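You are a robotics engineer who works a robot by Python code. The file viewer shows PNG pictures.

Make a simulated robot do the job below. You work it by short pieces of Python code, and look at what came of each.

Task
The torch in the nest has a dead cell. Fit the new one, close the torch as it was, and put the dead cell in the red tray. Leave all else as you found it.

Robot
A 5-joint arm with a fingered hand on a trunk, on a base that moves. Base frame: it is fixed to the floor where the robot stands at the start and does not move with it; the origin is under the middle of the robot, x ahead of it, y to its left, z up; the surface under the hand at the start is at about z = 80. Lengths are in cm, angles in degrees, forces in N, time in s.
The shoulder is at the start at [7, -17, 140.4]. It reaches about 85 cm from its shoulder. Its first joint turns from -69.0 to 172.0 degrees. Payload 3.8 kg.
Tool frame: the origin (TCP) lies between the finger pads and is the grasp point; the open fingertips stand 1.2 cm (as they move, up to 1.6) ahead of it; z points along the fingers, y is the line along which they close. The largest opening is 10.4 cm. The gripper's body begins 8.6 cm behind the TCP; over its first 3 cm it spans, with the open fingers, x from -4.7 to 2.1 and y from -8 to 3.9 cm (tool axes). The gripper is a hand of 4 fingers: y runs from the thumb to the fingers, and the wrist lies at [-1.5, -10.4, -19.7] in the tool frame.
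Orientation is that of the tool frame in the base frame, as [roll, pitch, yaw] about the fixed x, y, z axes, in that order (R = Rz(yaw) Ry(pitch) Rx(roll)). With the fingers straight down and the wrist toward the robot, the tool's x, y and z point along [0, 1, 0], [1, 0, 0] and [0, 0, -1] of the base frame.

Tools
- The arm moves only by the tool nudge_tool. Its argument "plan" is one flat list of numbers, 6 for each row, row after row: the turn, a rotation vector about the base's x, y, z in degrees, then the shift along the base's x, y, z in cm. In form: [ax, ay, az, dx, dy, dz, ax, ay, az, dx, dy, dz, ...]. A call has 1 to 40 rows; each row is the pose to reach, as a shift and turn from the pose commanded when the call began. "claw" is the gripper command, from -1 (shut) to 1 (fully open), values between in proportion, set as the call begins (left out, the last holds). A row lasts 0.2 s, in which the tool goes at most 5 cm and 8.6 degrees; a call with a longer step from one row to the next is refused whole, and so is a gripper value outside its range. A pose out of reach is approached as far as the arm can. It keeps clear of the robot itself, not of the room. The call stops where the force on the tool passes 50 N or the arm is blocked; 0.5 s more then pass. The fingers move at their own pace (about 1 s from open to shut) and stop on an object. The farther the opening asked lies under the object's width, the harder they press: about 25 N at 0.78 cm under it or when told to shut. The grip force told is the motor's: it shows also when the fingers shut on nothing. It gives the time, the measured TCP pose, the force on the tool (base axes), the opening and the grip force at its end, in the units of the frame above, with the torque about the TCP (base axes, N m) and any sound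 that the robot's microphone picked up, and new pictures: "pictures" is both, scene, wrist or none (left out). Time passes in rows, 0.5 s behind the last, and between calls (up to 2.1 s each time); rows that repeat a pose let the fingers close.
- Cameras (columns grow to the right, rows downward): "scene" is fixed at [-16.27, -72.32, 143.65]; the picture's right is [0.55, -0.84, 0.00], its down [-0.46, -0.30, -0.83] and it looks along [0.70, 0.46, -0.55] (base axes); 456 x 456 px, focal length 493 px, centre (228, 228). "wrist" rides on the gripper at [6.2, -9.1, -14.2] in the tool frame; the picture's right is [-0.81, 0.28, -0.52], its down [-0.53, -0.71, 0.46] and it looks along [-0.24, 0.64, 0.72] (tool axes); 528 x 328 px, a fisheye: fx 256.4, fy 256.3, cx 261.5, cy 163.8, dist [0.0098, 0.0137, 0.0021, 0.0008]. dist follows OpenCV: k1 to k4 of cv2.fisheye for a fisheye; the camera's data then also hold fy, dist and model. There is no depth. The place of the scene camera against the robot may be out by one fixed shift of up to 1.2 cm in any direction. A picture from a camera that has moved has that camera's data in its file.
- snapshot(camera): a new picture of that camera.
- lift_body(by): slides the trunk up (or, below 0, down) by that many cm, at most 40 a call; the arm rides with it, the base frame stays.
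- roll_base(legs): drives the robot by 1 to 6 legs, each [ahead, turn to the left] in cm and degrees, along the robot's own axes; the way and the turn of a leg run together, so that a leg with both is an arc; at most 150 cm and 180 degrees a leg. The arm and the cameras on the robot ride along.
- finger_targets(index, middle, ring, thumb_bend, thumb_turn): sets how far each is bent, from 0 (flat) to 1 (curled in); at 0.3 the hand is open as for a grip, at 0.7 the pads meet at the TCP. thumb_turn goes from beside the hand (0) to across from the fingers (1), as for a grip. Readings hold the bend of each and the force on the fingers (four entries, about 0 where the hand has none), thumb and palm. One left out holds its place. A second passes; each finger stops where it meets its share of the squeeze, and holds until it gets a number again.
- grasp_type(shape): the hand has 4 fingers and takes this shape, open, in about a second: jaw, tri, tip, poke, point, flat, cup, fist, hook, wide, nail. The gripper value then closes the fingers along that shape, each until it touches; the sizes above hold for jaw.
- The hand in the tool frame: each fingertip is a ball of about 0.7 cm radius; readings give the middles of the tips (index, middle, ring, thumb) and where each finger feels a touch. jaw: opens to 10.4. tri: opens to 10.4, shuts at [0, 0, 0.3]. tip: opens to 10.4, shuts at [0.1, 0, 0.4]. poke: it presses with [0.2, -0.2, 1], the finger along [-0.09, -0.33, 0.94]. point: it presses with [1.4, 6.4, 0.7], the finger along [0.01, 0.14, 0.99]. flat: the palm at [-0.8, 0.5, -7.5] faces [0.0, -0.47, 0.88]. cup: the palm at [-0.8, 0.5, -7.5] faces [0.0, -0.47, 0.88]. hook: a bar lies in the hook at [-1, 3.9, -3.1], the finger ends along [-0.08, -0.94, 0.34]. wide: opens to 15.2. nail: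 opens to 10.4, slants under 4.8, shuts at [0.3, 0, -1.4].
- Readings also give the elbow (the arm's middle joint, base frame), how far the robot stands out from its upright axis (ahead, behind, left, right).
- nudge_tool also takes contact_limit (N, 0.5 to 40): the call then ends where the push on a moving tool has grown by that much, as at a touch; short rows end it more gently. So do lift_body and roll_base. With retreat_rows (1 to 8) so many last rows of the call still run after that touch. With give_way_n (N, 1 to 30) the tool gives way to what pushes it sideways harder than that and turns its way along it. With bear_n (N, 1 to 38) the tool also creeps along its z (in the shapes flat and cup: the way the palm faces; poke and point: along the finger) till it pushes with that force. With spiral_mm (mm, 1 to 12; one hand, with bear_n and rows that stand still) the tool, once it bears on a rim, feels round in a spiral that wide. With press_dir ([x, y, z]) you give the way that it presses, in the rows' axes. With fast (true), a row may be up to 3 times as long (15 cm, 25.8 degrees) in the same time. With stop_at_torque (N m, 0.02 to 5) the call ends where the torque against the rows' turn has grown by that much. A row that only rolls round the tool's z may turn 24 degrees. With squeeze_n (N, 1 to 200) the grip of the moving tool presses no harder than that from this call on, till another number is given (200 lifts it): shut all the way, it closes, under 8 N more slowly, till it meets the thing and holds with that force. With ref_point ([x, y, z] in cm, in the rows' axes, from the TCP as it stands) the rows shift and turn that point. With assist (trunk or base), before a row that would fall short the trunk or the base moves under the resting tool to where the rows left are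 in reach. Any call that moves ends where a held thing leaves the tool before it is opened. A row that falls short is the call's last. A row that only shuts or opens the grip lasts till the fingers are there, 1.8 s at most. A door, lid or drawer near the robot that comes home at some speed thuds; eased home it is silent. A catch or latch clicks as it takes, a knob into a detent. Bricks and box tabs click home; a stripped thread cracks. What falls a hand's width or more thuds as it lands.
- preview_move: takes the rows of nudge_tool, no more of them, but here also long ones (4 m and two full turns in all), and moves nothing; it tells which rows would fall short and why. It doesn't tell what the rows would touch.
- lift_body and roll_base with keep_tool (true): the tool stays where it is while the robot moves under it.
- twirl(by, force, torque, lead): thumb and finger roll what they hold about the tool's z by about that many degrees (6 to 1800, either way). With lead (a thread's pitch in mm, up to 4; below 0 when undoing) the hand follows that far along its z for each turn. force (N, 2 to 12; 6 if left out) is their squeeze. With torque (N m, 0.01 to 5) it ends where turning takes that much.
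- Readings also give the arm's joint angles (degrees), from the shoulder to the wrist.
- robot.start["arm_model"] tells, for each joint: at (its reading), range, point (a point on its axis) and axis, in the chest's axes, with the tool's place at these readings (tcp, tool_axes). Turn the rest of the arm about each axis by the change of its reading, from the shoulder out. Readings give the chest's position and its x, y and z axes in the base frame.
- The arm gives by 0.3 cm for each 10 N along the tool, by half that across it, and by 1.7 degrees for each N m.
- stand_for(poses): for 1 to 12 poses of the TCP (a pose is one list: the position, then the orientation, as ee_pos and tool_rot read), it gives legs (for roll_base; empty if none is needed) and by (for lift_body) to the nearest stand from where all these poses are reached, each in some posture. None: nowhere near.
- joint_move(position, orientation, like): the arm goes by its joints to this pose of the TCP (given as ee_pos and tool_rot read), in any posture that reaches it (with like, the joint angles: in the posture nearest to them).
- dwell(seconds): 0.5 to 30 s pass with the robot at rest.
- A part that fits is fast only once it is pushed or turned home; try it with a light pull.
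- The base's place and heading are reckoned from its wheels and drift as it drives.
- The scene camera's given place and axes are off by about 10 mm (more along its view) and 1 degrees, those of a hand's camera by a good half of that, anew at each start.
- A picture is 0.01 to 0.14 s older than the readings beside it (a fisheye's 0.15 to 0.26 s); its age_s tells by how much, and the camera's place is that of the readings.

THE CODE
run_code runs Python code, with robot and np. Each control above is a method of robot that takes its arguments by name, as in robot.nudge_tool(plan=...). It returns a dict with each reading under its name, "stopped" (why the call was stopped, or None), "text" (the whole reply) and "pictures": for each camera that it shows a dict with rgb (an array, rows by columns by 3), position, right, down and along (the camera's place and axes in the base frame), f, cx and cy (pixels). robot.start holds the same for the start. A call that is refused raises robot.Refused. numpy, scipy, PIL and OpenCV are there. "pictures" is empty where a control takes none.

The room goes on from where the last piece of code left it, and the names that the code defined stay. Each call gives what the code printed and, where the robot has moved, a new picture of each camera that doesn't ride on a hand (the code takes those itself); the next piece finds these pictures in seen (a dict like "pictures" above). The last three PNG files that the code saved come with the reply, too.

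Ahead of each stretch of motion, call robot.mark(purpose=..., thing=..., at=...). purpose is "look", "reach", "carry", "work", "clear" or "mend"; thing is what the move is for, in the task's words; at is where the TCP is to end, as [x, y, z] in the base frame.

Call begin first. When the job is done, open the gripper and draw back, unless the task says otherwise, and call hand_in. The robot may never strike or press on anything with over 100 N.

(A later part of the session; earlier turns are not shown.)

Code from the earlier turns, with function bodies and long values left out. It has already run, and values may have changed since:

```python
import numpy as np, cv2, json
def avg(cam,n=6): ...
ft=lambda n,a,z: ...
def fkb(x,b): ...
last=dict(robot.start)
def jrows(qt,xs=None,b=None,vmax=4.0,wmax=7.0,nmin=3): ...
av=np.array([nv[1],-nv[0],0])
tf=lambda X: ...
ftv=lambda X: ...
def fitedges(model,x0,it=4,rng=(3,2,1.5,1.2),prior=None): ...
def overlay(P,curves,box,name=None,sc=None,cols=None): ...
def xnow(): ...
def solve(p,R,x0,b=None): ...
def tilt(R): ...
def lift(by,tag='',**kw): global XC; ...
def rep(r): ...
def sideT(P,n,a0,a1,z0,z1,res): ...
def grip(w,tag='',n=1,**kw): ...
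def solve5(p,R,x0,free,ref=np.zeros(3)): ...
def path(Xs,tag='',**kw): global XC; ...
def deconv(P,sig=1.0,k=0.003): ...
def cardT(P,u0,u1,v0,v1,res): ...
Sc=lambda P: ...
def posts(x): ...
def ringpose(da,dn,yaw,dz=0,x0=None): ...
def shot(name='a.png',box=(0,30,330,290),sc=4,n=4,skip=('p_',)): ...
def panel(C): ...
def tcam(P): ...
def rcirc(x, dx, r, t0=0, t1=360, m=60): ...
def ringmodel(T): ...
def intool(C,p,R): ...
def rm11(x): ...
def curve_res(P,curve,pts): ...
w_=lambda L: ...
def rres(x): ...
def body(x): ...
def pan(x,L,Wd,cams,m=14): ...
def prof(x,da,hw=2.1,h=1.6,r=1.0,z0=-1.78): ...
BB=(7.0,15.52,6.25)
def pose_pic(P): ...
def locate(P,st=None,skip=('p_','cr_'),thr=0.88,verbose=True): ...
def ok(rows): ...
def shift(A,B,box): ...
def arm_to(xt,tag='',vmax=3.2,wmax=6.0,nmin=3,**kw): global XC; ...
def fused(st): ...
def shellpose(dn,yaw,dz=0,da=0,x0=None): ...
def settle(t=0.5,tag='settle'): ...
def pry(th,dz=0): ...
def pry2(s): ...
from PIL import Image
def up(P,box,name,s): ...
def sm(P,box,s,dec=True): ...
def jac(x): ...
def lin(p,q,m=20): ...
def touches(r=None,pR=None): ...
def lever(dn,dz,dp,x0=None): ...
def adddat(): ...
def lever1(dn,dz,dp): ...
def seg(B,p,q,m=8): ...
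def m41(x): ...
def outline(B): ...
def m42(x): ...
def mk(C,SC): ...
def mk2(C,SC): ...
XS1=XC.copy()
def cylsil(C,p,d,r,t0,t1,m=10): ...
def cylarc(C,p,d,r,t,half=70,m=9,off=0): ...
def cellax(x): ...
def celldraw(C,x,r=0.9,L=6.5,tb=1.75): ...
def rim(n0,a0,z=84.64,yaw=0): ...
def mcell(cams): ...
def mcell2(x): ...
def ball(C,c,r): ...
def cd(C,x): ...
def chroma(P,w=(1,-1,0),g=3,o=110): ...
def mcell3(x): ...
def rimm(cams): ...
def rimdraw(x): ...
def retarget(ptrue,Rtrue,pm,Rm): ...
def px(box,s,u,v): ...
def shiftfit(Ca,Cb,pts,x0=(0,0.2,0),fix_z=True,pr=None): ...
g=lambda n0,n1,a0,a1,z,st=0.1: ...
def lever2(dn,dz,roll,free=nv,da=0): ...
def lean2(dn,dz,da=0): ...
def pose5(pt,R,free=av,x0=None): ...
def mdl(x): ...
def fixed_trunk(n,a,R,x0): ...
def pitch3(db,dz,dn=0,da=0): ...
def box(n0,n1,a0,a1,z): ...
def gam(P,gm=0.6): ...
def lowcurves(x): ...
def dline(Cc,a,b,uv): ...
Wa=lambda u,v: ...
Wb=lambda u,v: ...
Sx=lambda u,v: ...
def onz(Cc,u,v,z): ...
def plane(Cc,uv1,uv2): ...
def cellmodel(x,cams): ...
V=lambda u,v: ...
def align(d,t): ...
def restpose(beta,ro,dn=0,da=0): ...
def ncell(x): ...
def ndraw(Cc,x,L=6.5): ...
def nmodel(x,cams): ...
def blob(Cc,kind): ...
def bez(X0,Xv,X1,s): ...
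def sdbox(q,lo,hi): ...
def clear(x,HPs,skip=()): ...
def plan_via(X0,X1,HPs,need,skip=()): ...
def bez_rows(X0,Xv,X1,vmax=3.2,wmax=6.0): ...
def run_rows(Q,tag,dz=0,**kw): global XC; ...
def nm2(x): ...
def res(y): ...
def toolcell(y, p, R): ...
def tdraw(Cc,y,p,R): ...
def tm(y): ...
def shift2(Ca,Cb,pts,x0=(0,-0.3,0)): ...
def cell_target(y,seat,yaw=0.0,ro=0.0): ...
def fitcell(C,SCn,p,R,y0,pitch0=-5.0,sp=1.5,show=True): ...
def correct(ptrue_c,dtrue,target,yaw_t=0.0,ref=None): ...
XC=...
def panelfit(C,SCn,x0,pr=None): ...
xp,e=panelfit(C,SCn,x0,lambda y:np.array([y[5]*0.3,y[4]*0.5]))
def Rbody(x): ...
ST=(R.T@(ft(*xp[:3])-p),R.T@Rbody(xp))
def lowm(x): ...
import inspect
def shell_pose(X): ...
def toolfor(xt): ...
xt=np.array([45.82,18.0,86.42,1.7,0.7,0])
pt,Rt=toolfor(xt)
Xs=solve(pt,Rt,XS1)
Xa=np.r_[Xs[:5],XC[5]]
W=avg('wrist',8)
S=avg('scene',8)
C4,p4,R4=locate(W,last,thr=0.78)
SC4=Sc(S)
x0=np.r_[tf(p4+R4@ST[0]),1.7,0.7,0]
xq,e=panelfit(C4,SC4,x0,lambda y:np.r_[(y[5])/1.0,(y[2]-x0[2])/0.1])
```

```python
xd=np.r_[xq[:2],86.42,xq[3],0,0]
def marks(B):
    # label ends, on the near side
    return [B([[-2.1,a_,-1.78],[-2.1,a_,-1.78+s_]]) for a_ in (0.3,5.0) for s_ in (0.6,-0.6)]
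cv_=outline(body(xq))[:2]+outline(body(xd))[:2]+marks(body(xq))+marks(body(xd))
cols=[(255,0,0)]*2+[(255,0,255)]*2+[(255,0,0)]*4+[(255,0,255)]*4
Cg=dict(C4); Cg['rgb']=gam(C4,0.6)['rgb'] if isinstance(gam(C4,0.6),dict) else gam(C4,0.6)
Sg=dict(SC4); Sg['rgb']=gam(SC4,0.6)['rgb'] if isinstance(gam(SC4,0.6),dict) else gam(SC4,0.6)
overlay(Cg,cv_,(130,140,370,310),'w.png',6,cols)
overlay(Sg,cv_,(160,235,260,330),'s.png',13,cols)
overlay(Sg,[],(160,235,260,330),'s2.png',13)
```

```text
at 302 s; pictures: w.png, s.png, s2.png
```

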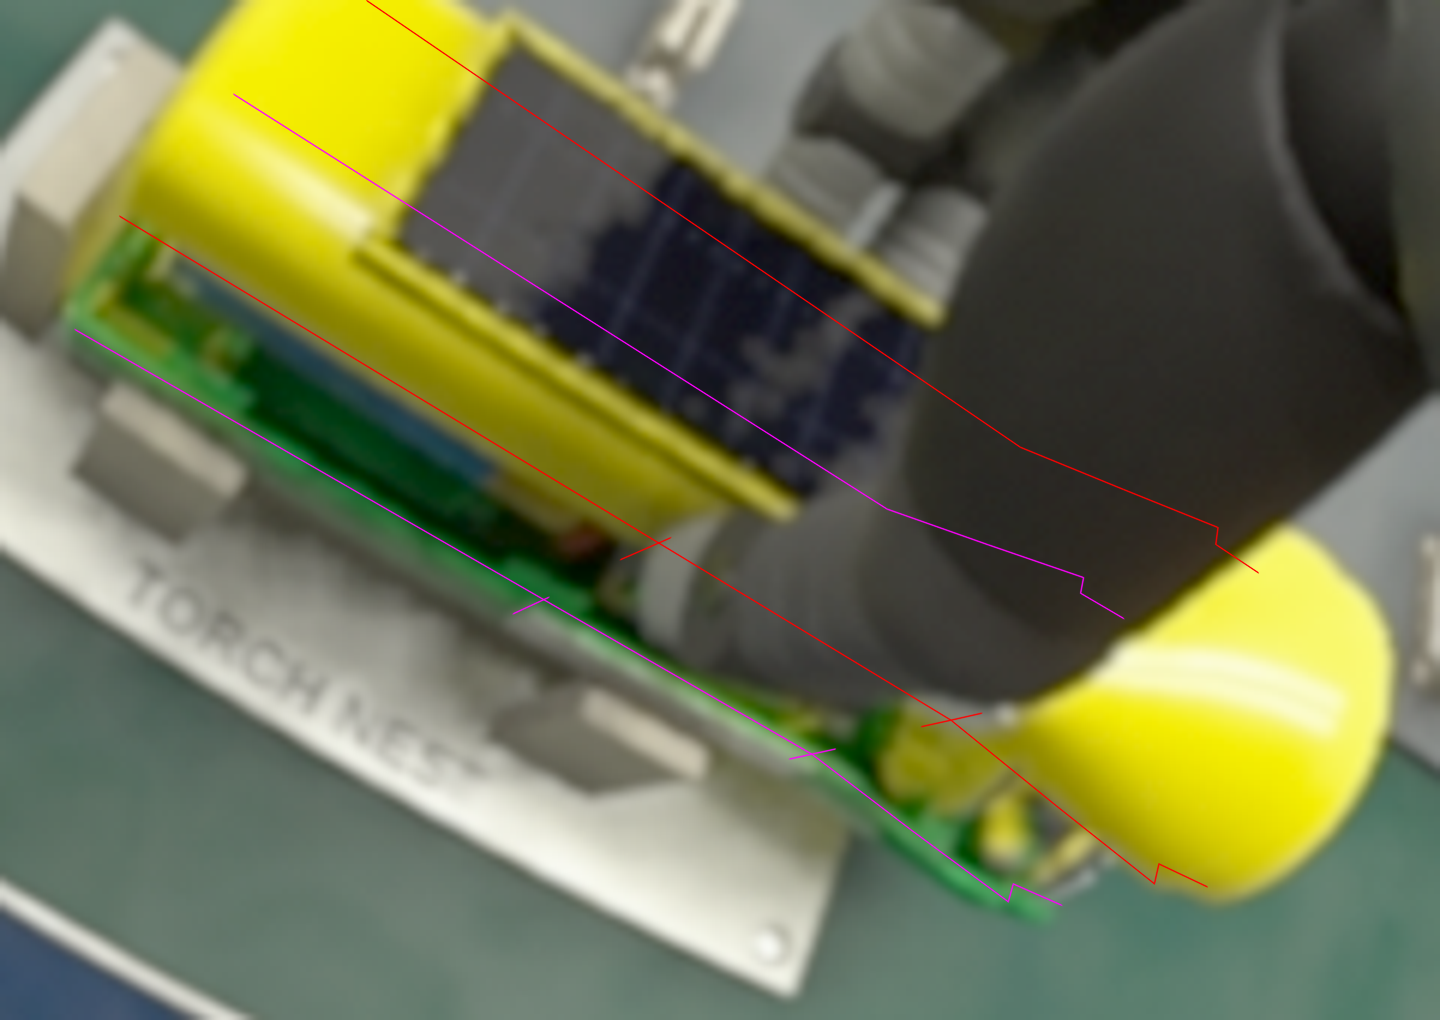

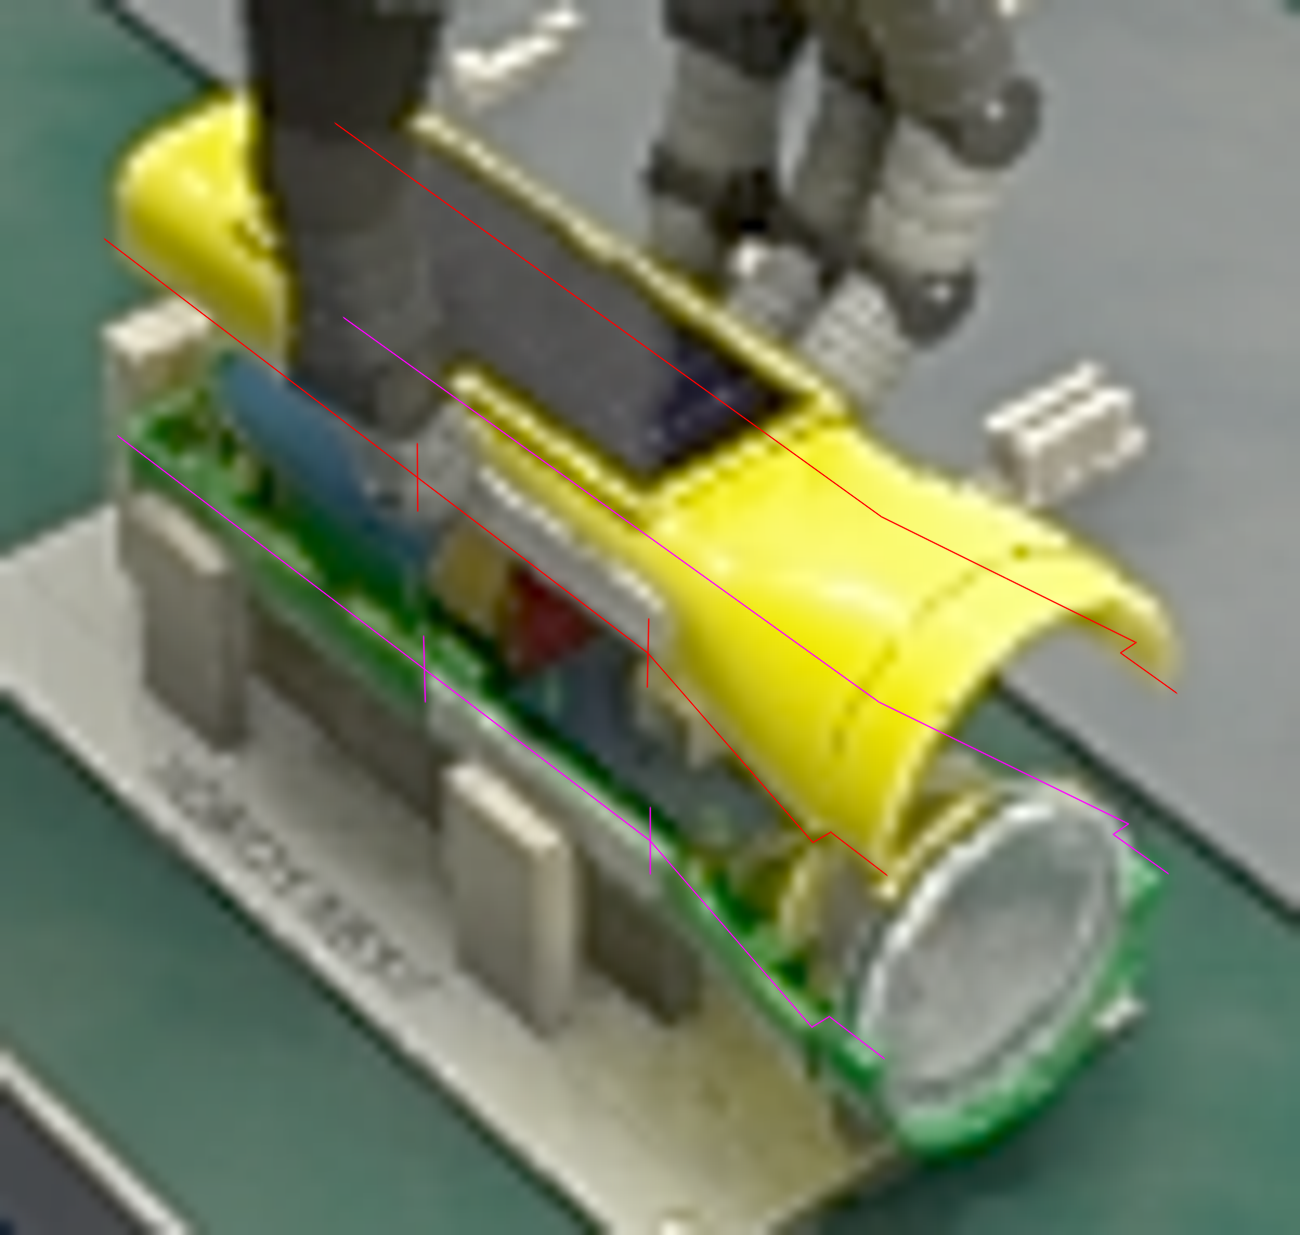

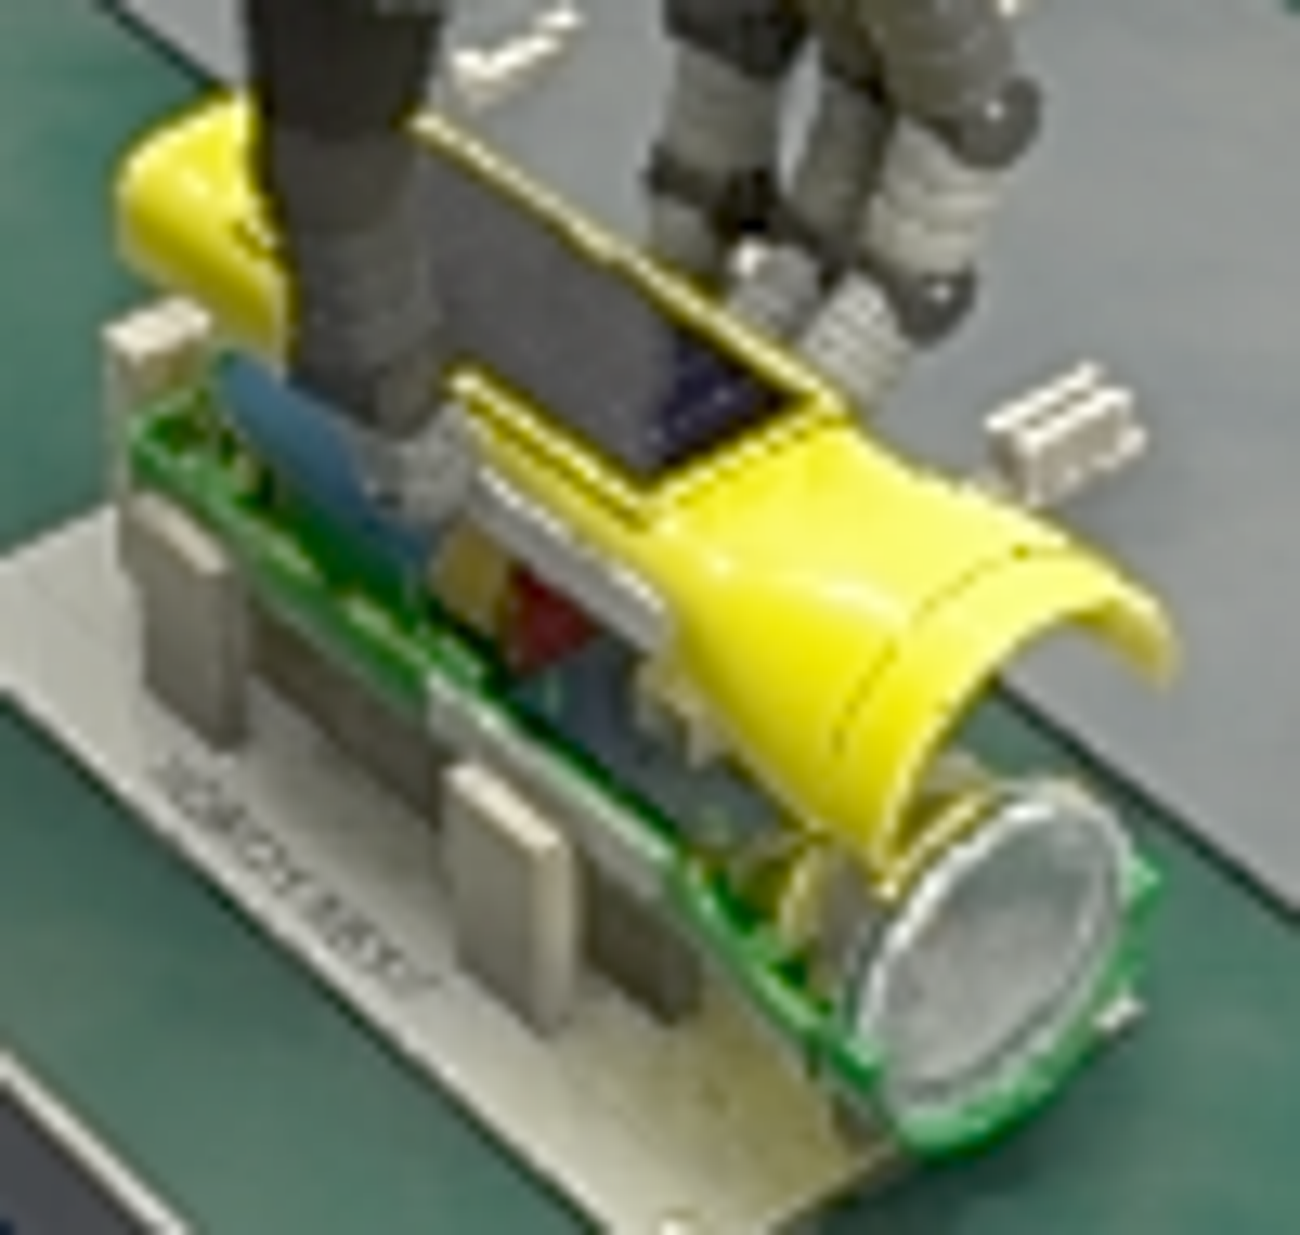

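```python
dtrue=Rbody(xq)@av
Xt,dz=correct(ft(*xq[:3]),dtrue,(45.80,17.96),yaw_t=1.9,ref=ST[0])
r=arm_to(Xt,'shell_trim',nmin=2,pictures='none')
r=lift(-2.5-dz,'shell_down2',contact_limit=5)
W=avg('wrist',8); S=avg('scene',8); C5,p5,R5=locate(W,last,thr=0.78); SC5=Sc(S)
x0=np.r_[tf(p5+R5@ST[0]),1.9,1.0,0]
xq,e=panelfit(C5,SC5,x0,lambda y:np.r_[(y[5])/1.0,(y[2]-x0[2])/0.1]); print(x0,xq,e)
def G(P,g_=0.6):
    Q=dict(P); z=gam(P,g_); Q['rgb']=z['rgb'] if isinstance(z,dict) else z; return Q
overlay(G(C5),[],(130,120,390,320),'w.png',5)
overlay(G(SC5),[],(160,235,260,330),'s.png',13)
```

```text
shift [-0.06 -0.1 ] turn -0.9 dz -0.05
[shell_trim] t=302.4 stop=None cmd [45.92 18.71 89.07] [ 0.24 -0.71 -1.74] meas [45.94 18.73 89.1 ] [-0.04 -0.64 -1.96] F(n,a,z) [ 0.83 -0.75 -0.9 ] T [-0.02 -0.    0.04] w 3.32 gf 8.1 chest 142.12
     tips [[0.64, 2.34, 0.39], [-1.04, 2.37, 0.36], [-2.72, 2.26, 0.07], [-0.01, -2.7, 0.26]] ff [4.3, 2.2, 1.2, 0.0, 7.9, 0.0] {'touch': [[0.63, 1.82, 0.4], [-1.15, 1.82, 0.49], [-2.73, 1.82, 0.3], [0.05, -2.19, 0.37]], "joints allow a turn about the tool's z of": [20.0, 0.0]}
[shell_down2] t=304.5 stop=None cmd [45.92 18.71 86.62] [ 0.24 -0.71 -1.74] meas [45.88 18.81 86.65] [ 0.12 -0.66 -1.86] F(n,a,z) [ 0.69  0.22 -0.1 ] T [-0.01 -0.02  0.01] w 3.32 gf 8.5 chest 139.64
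     tips [[0.64, 2.34, 0.39], [-1.04, 2.37, 0.36], [-2.72, 2.26, 0.07], [-0.01, -2.7, 0.26]] ff [4.3, 2.0, 1.1, 0.0, 7.6, 0.0] {'touch': [[0.62, 1.92, 0.45], [-1.12, 1.84, 0.47], [-2.7, 1.69, 0.31], [-0.01, -2.21, 0.4]]}
locate 15 pts med 0.23 bad [('mc_nl', np.float64(0.7)), ('r_pcb', np.float64(0.7))] [45.94 18.7  86.66] [ 0.09 -0.72 -1.85] | reading [45.98 18.6  86.73] [ 0.08 -0.67 -2.06]
[45.78 17.89 87.23  1.9   1.    0.  ] [45.78 17.89 87.2   1.14  1.07 -0.07] 0.2754686952027598
at 305 s; pictures: scene, w.png, s.png
```

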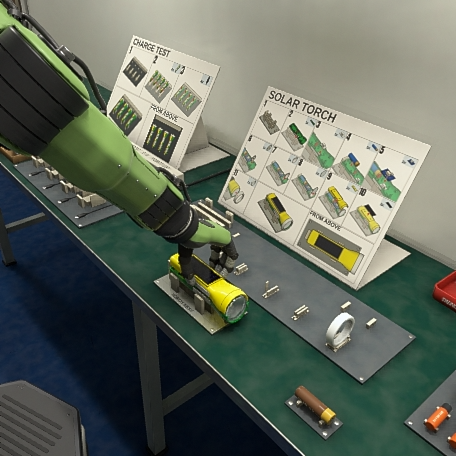

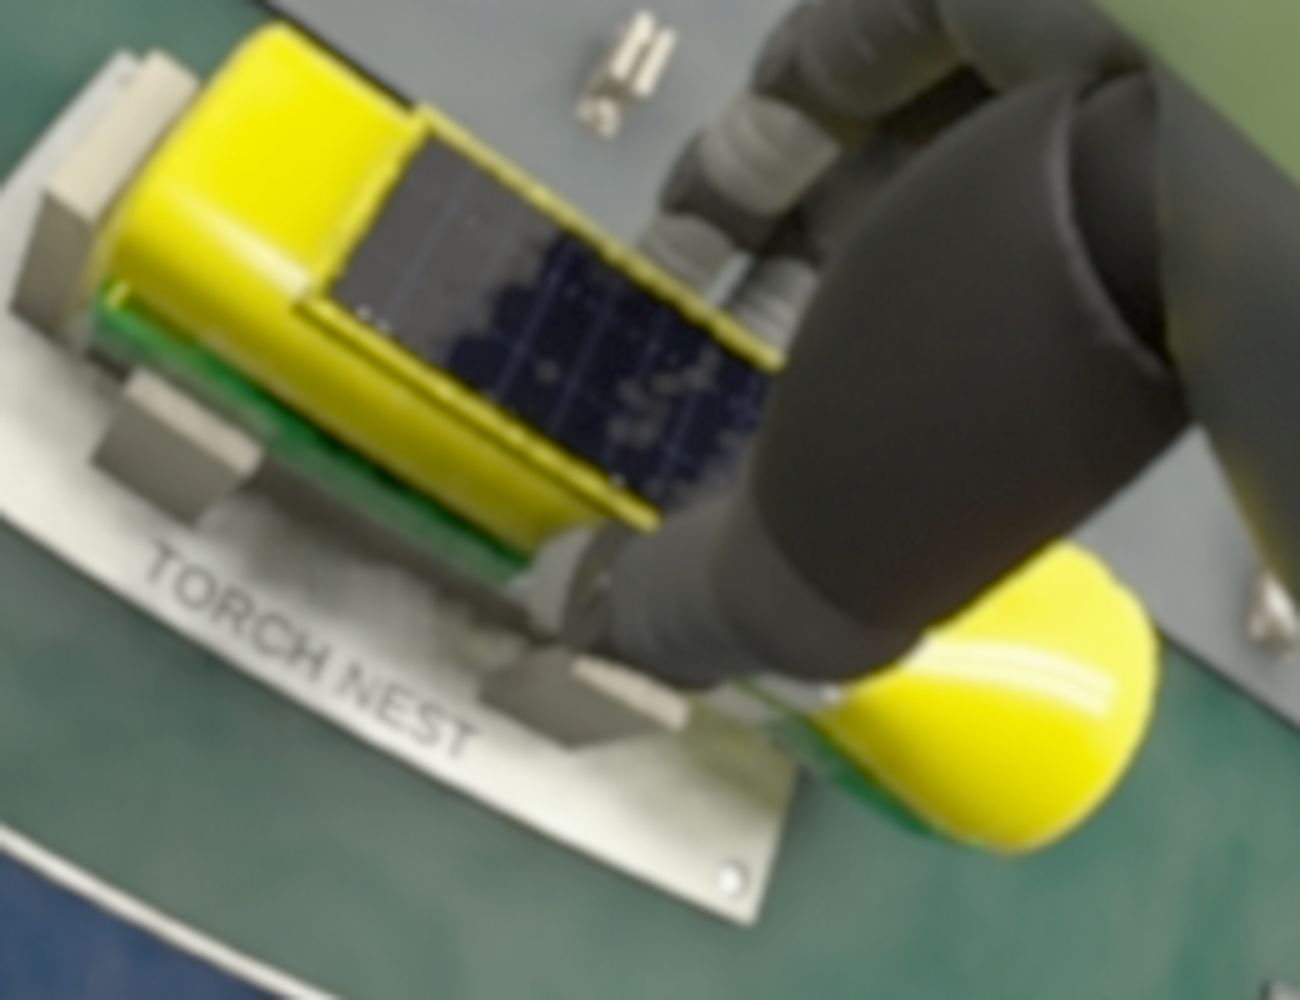

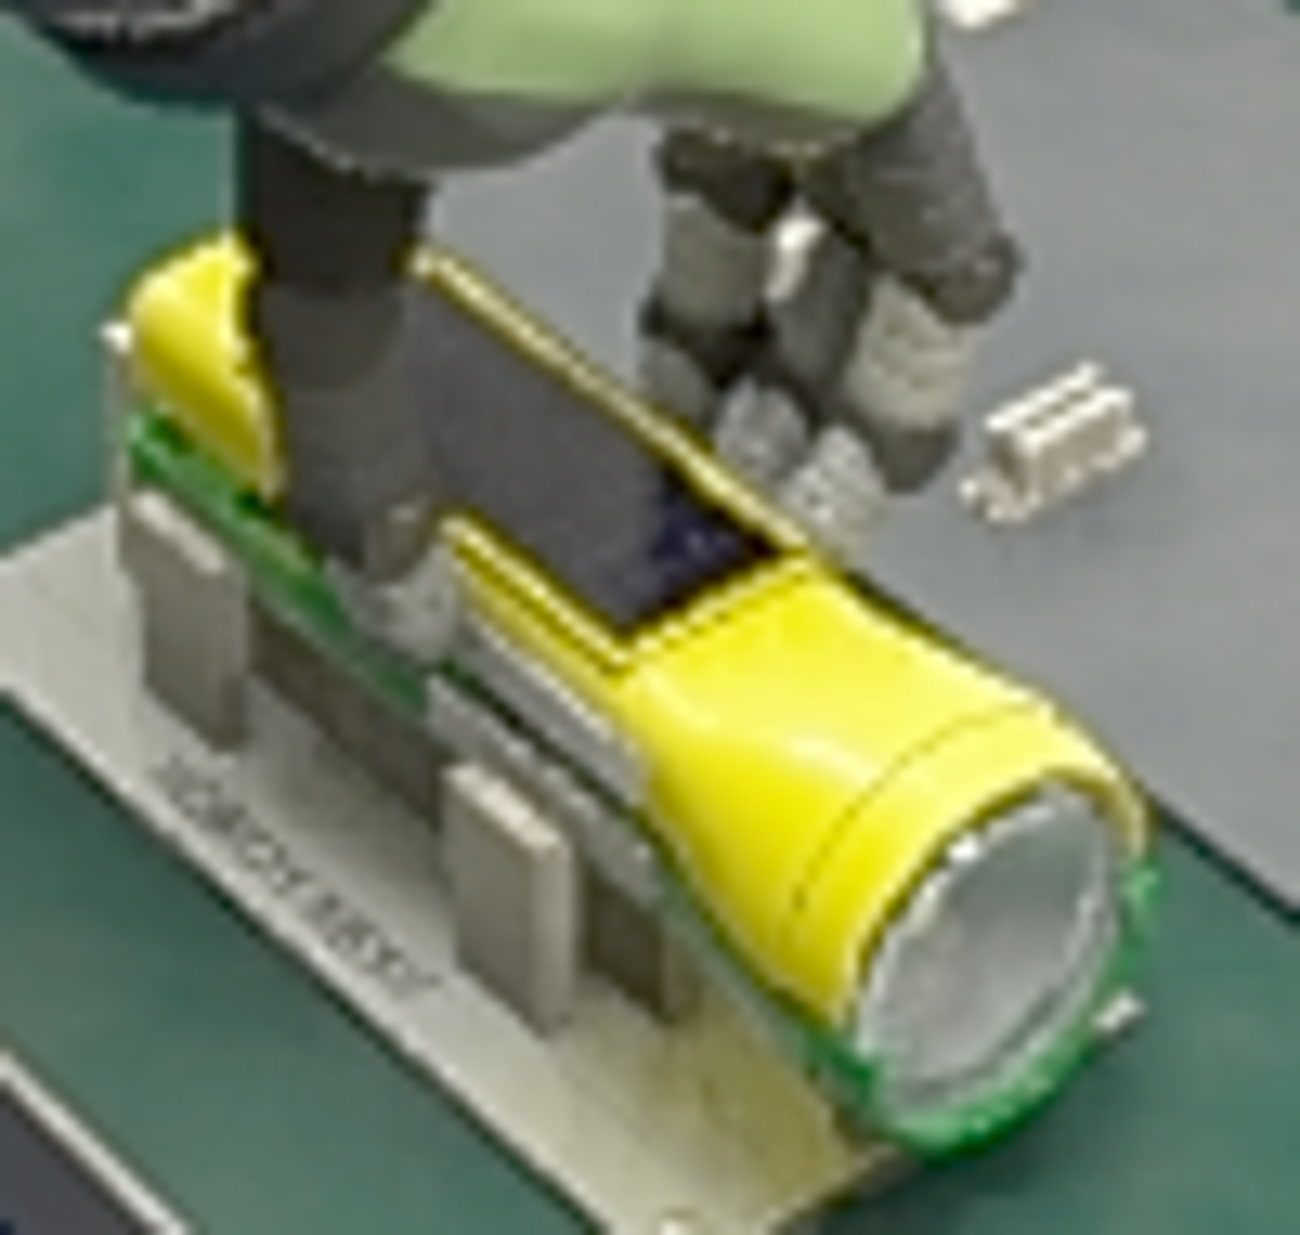

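```python
def ol2(B):
    hw=lambda a:np.interp(a,[-6.6,5.0,9.05,9.06,10.1],[2.0,2.0,2.85,2.65,2.65]); A=np.r_[-6.6,5,7,9.05,9.06,10.1]
    c=[B(np.c_[s*hw(A),A,np.full(len(A),-1.78)]) for s in(1,-1)]
    return c+[B([[-2.0,a_,-1.78-.6],[-2.0,a_,-1.78+.6]]) for a_ in (-6.6,0.3,5.1)]
xl=np.r_[45.83,18.03,86.42,2.4,0,0]
arcU=[body(xq)([[2.65*np.cos(t),10.1,-1.78+2.65*np.sin(t)] for t in np.linspace(0,np.pi,20)])]
arcL=[body(xl)([[2.65*np.cos(t),10.1,-1.78-2.65*np.sin(t)] for t in np.linspace(0,np.pi,20)])]
cv_=ol2(body(xq))+arcU+ol2(body(xl))+arcL; cols=[(255,0,0)]*6+[(255,0,255)]*6
overlay(G(C5),cv_,(130,150,370,310),'w.png',6,cols)
overlay(G(SC5),cv_,(160,245,260,330),'s.png',14,cols)
overlay(G(SC4),ol2(body(xl))+arcL,(160,245,260,330),'s2.png',14,[(255,0,255)]*6)
```

```text
at 305 s; pictures: w.png, s.png, s2.png
```

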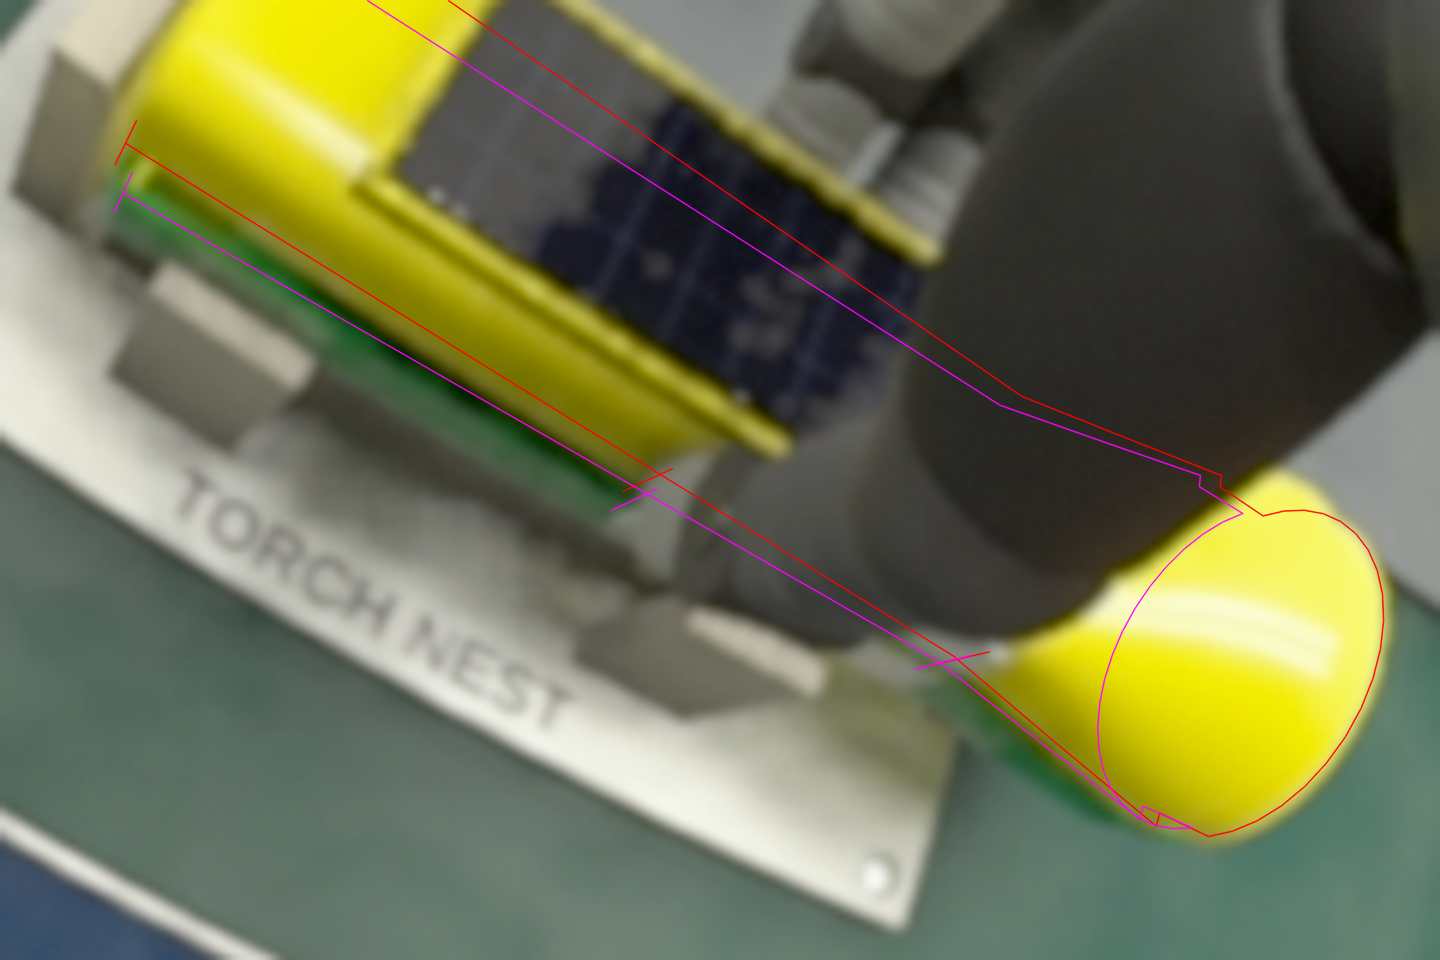

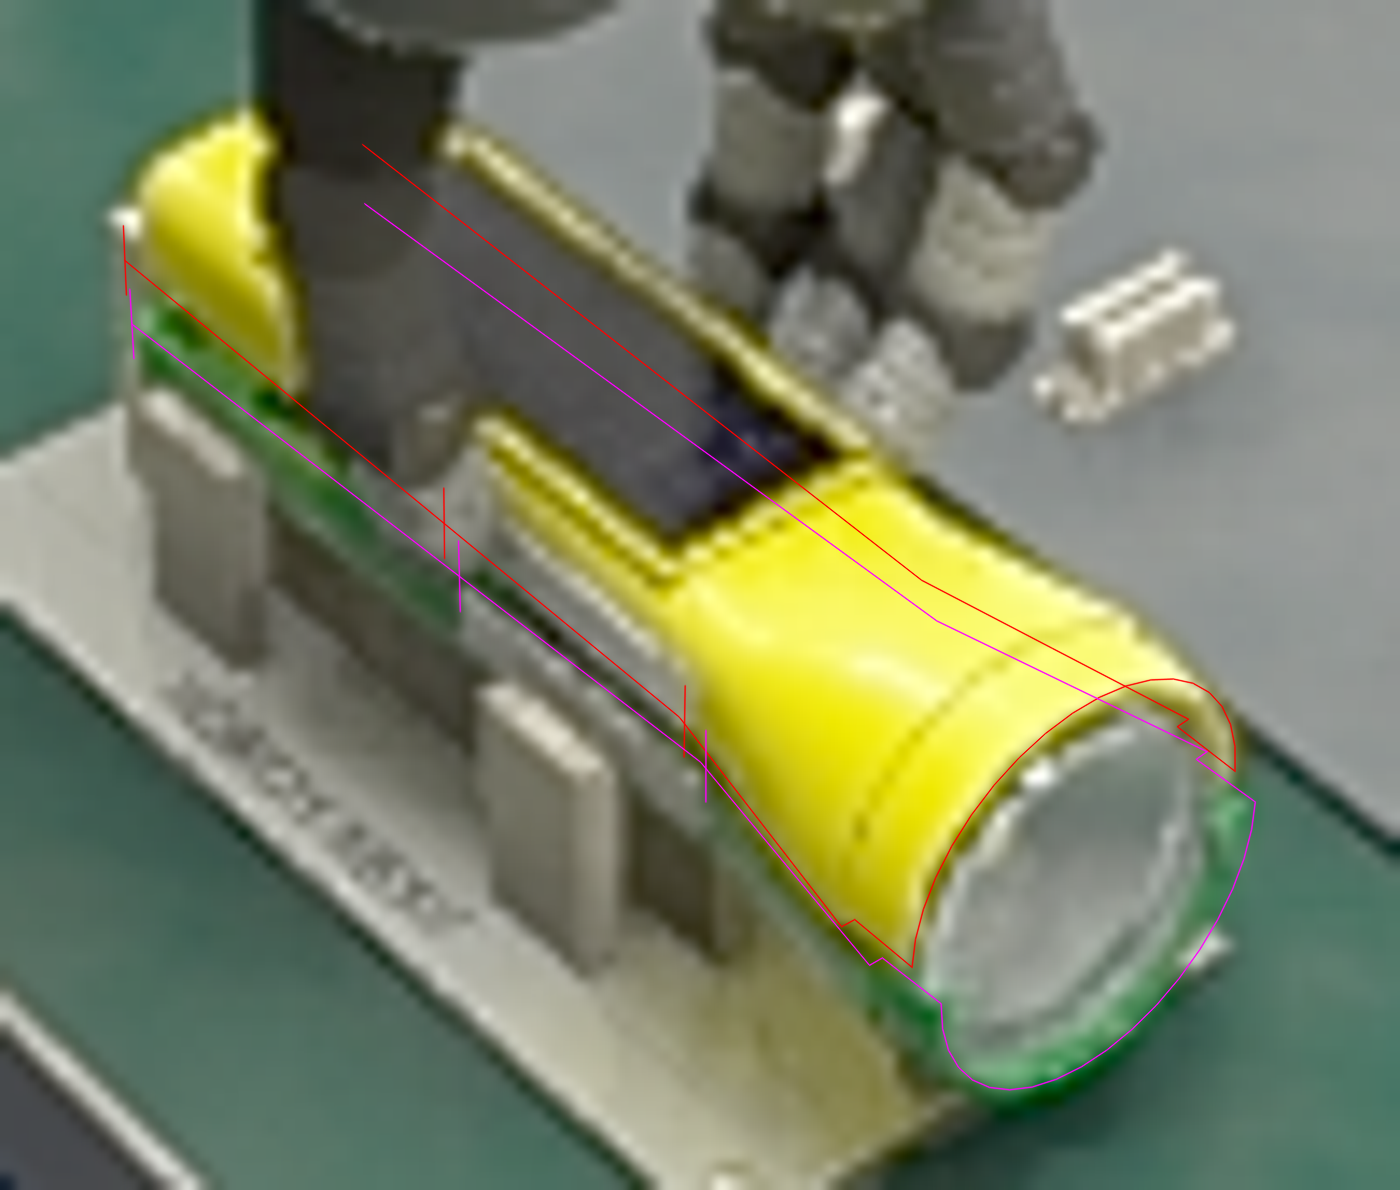

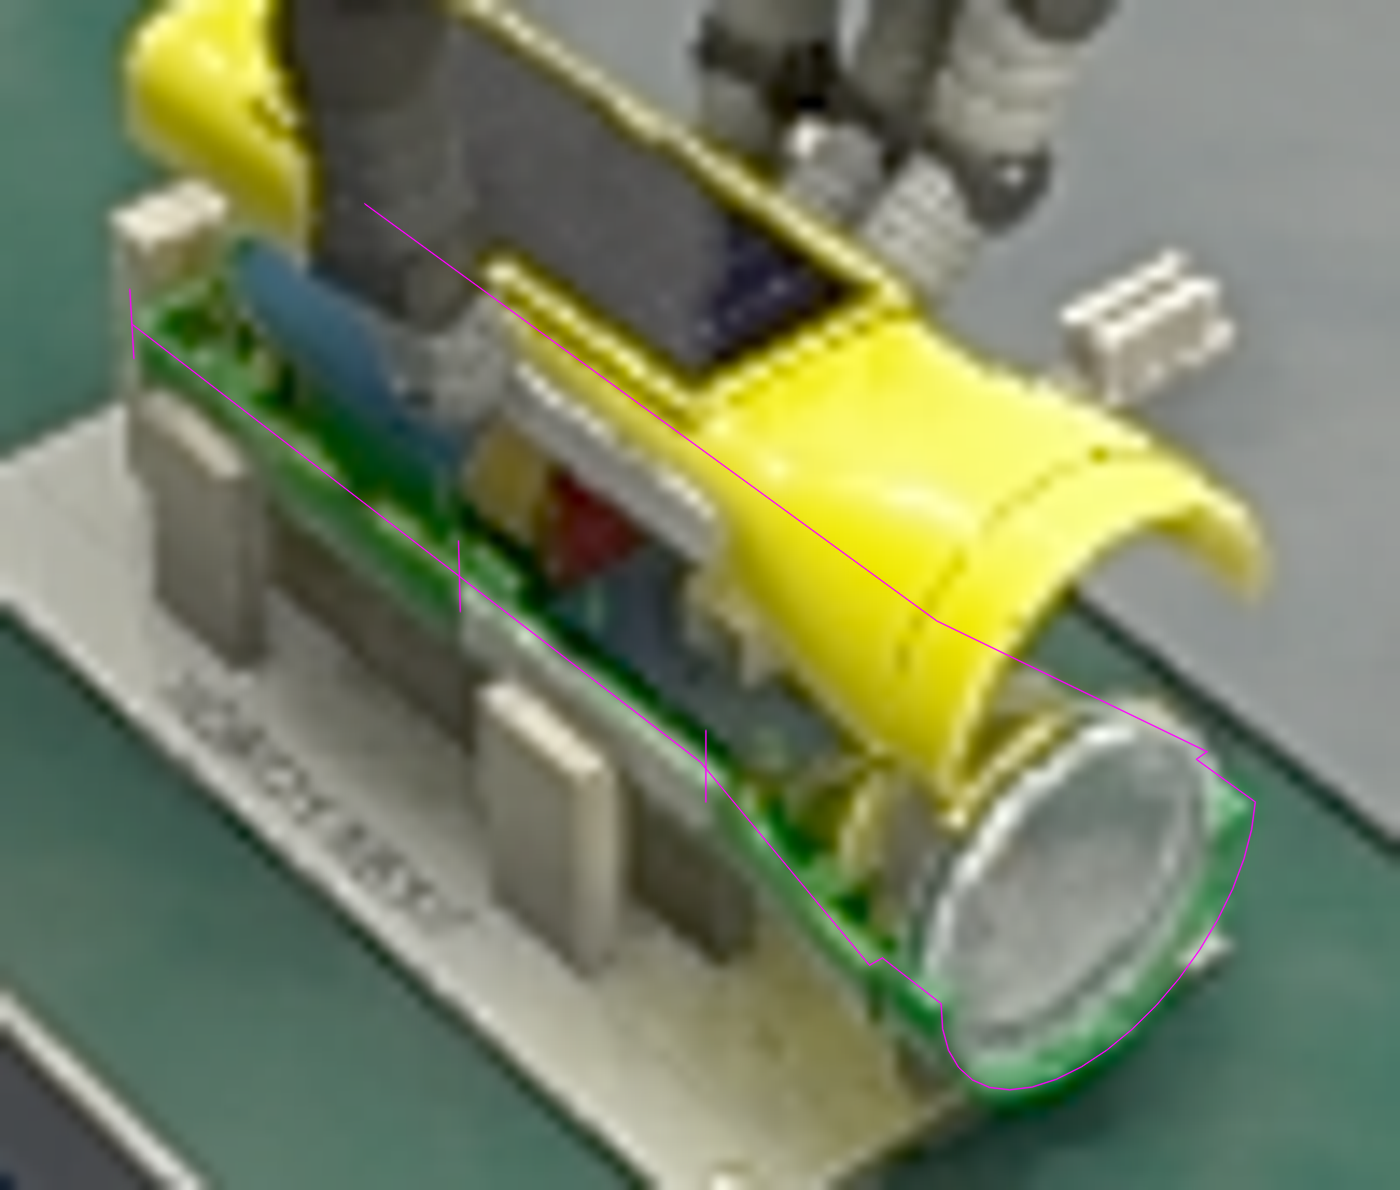

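```python
Xt,dz=correct(ft(*xq[:3]),Rbody(xq)@av,(45.82,18.0),yaw_t=2.1,ref=ST[0])
r=arm_to(Xt,'shell_trim2',nmin=2,pictures='none')
r=lift(-1.1-dz,'shell_down3',contact_limit=5)
touches()
W=avg('wrist',8); S=avg('scene',8); C6_,p6,R6=locate(W,last,thr=0.78); SC6=Sc(S)
x0=np.r_[tf(p6+R6@ST[0]),1.9,0.5,0]
xq,e=panelfit(C6_,SC6,x0,lambda y:np.r_[(y[5])/1.0,(y[2]-x0[2])/0.2]); print(x0,xq,e)
overlay(G(C6_),[],(130,120,390,320),'w.png',5)
overlay(G(SC6),[],(160,235,260,330),'s.png',13)
```

```text
shift [0.04 0.11] turn 1.0 dz 0.04
[shell_trim2] t=305.2 stop=None cmd [45.98 18.81 86.66] [ 0.23 -0.71 -2.7 ] meas [46.   18.81 86.7 ] [ 0.07 -0.63 -2.67] F(n,a,z) [-0.15 -0.17 -0.2 ] T [-0.01  0.01 -0.03] w 3.32 gf 7.7 chest 139.66
     tips [[0.64, 2.34, 0.39], [-1.04, 2.37, 0.36], [-2.72, 2.26, 0.07], [-0.01, -2.7, 0.26]] ff [4.4, 2.0, 1.1, 0.0, 7.5, 0.0] {'touch': [[0.57, 1.86, 0.33], [-1.08, 1.75, 0.49], [-2.68, 1.73, 0.34], [-0.08, -2.15, 0.35]], "joints allow a turn about the tool's z of": [20.0, 0.0]}
[shell_down3] t=306.6 stop=the force on the tool changed by as much as was asked; the commanded pose is now the measured one cmd [45.98 18.81 86.66] [ 0.23 -0.71 -2.7 ] meas [46.02 18.85 85.94] [ 0.17 -0.64 -2.57] F(n,a,z) [-2.    0.66  3.7 ] T [-0.02 -0.03  0.  ] w 3.35 gf 7.5 chest 138.74
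     tips [[0.64, 2.34, 0.39], [-1.1, 2.29, 0.34], [-2.77, 2.17, -0.01], [-0.01, -2.7, 0.26]] ff [4.1, 2.1, 1.3, 0.0, 8.5, 0.1] {'touch': [[0.57, 1.79, 0.41], [-1.13, 1.83, 0.53], [-2.71, 1.76, 0.27], [-0.01, -2.14, 0.41]], 'heard': 'snap'}
    I   4.1 N tip [48.33 18.11 85.54] off [-0.55  0.09 -0.02]
    M   2.1 N tip [48.36 19.85 85.61] off [-0.46  0.05 -0.19]
    R   1.3 N tip [48.32 21.52 85.97] off [-0.41 -0.04 -0.28]
    T   8.5 N tip [43.33 18.98 85.69] off [ 0.56 -0.02 -0.15]
locate 15 pts med 0.19 bad [('mc_nl', np.float64(0.7))] [46.03 18.79 85.9 ] [-0.04 -0.77 -2.57] | reading [45.99 18.67 85.79] [ 0.24 -0.6  -2.63]
[45.86 17.99 86.47  1.9   0.5   0.  ] [45.86 18.04 86.45  0.69 -0.03  0.14] 0.24650545385011582
at 307 s; pictures: scene, w.png, s.png
```

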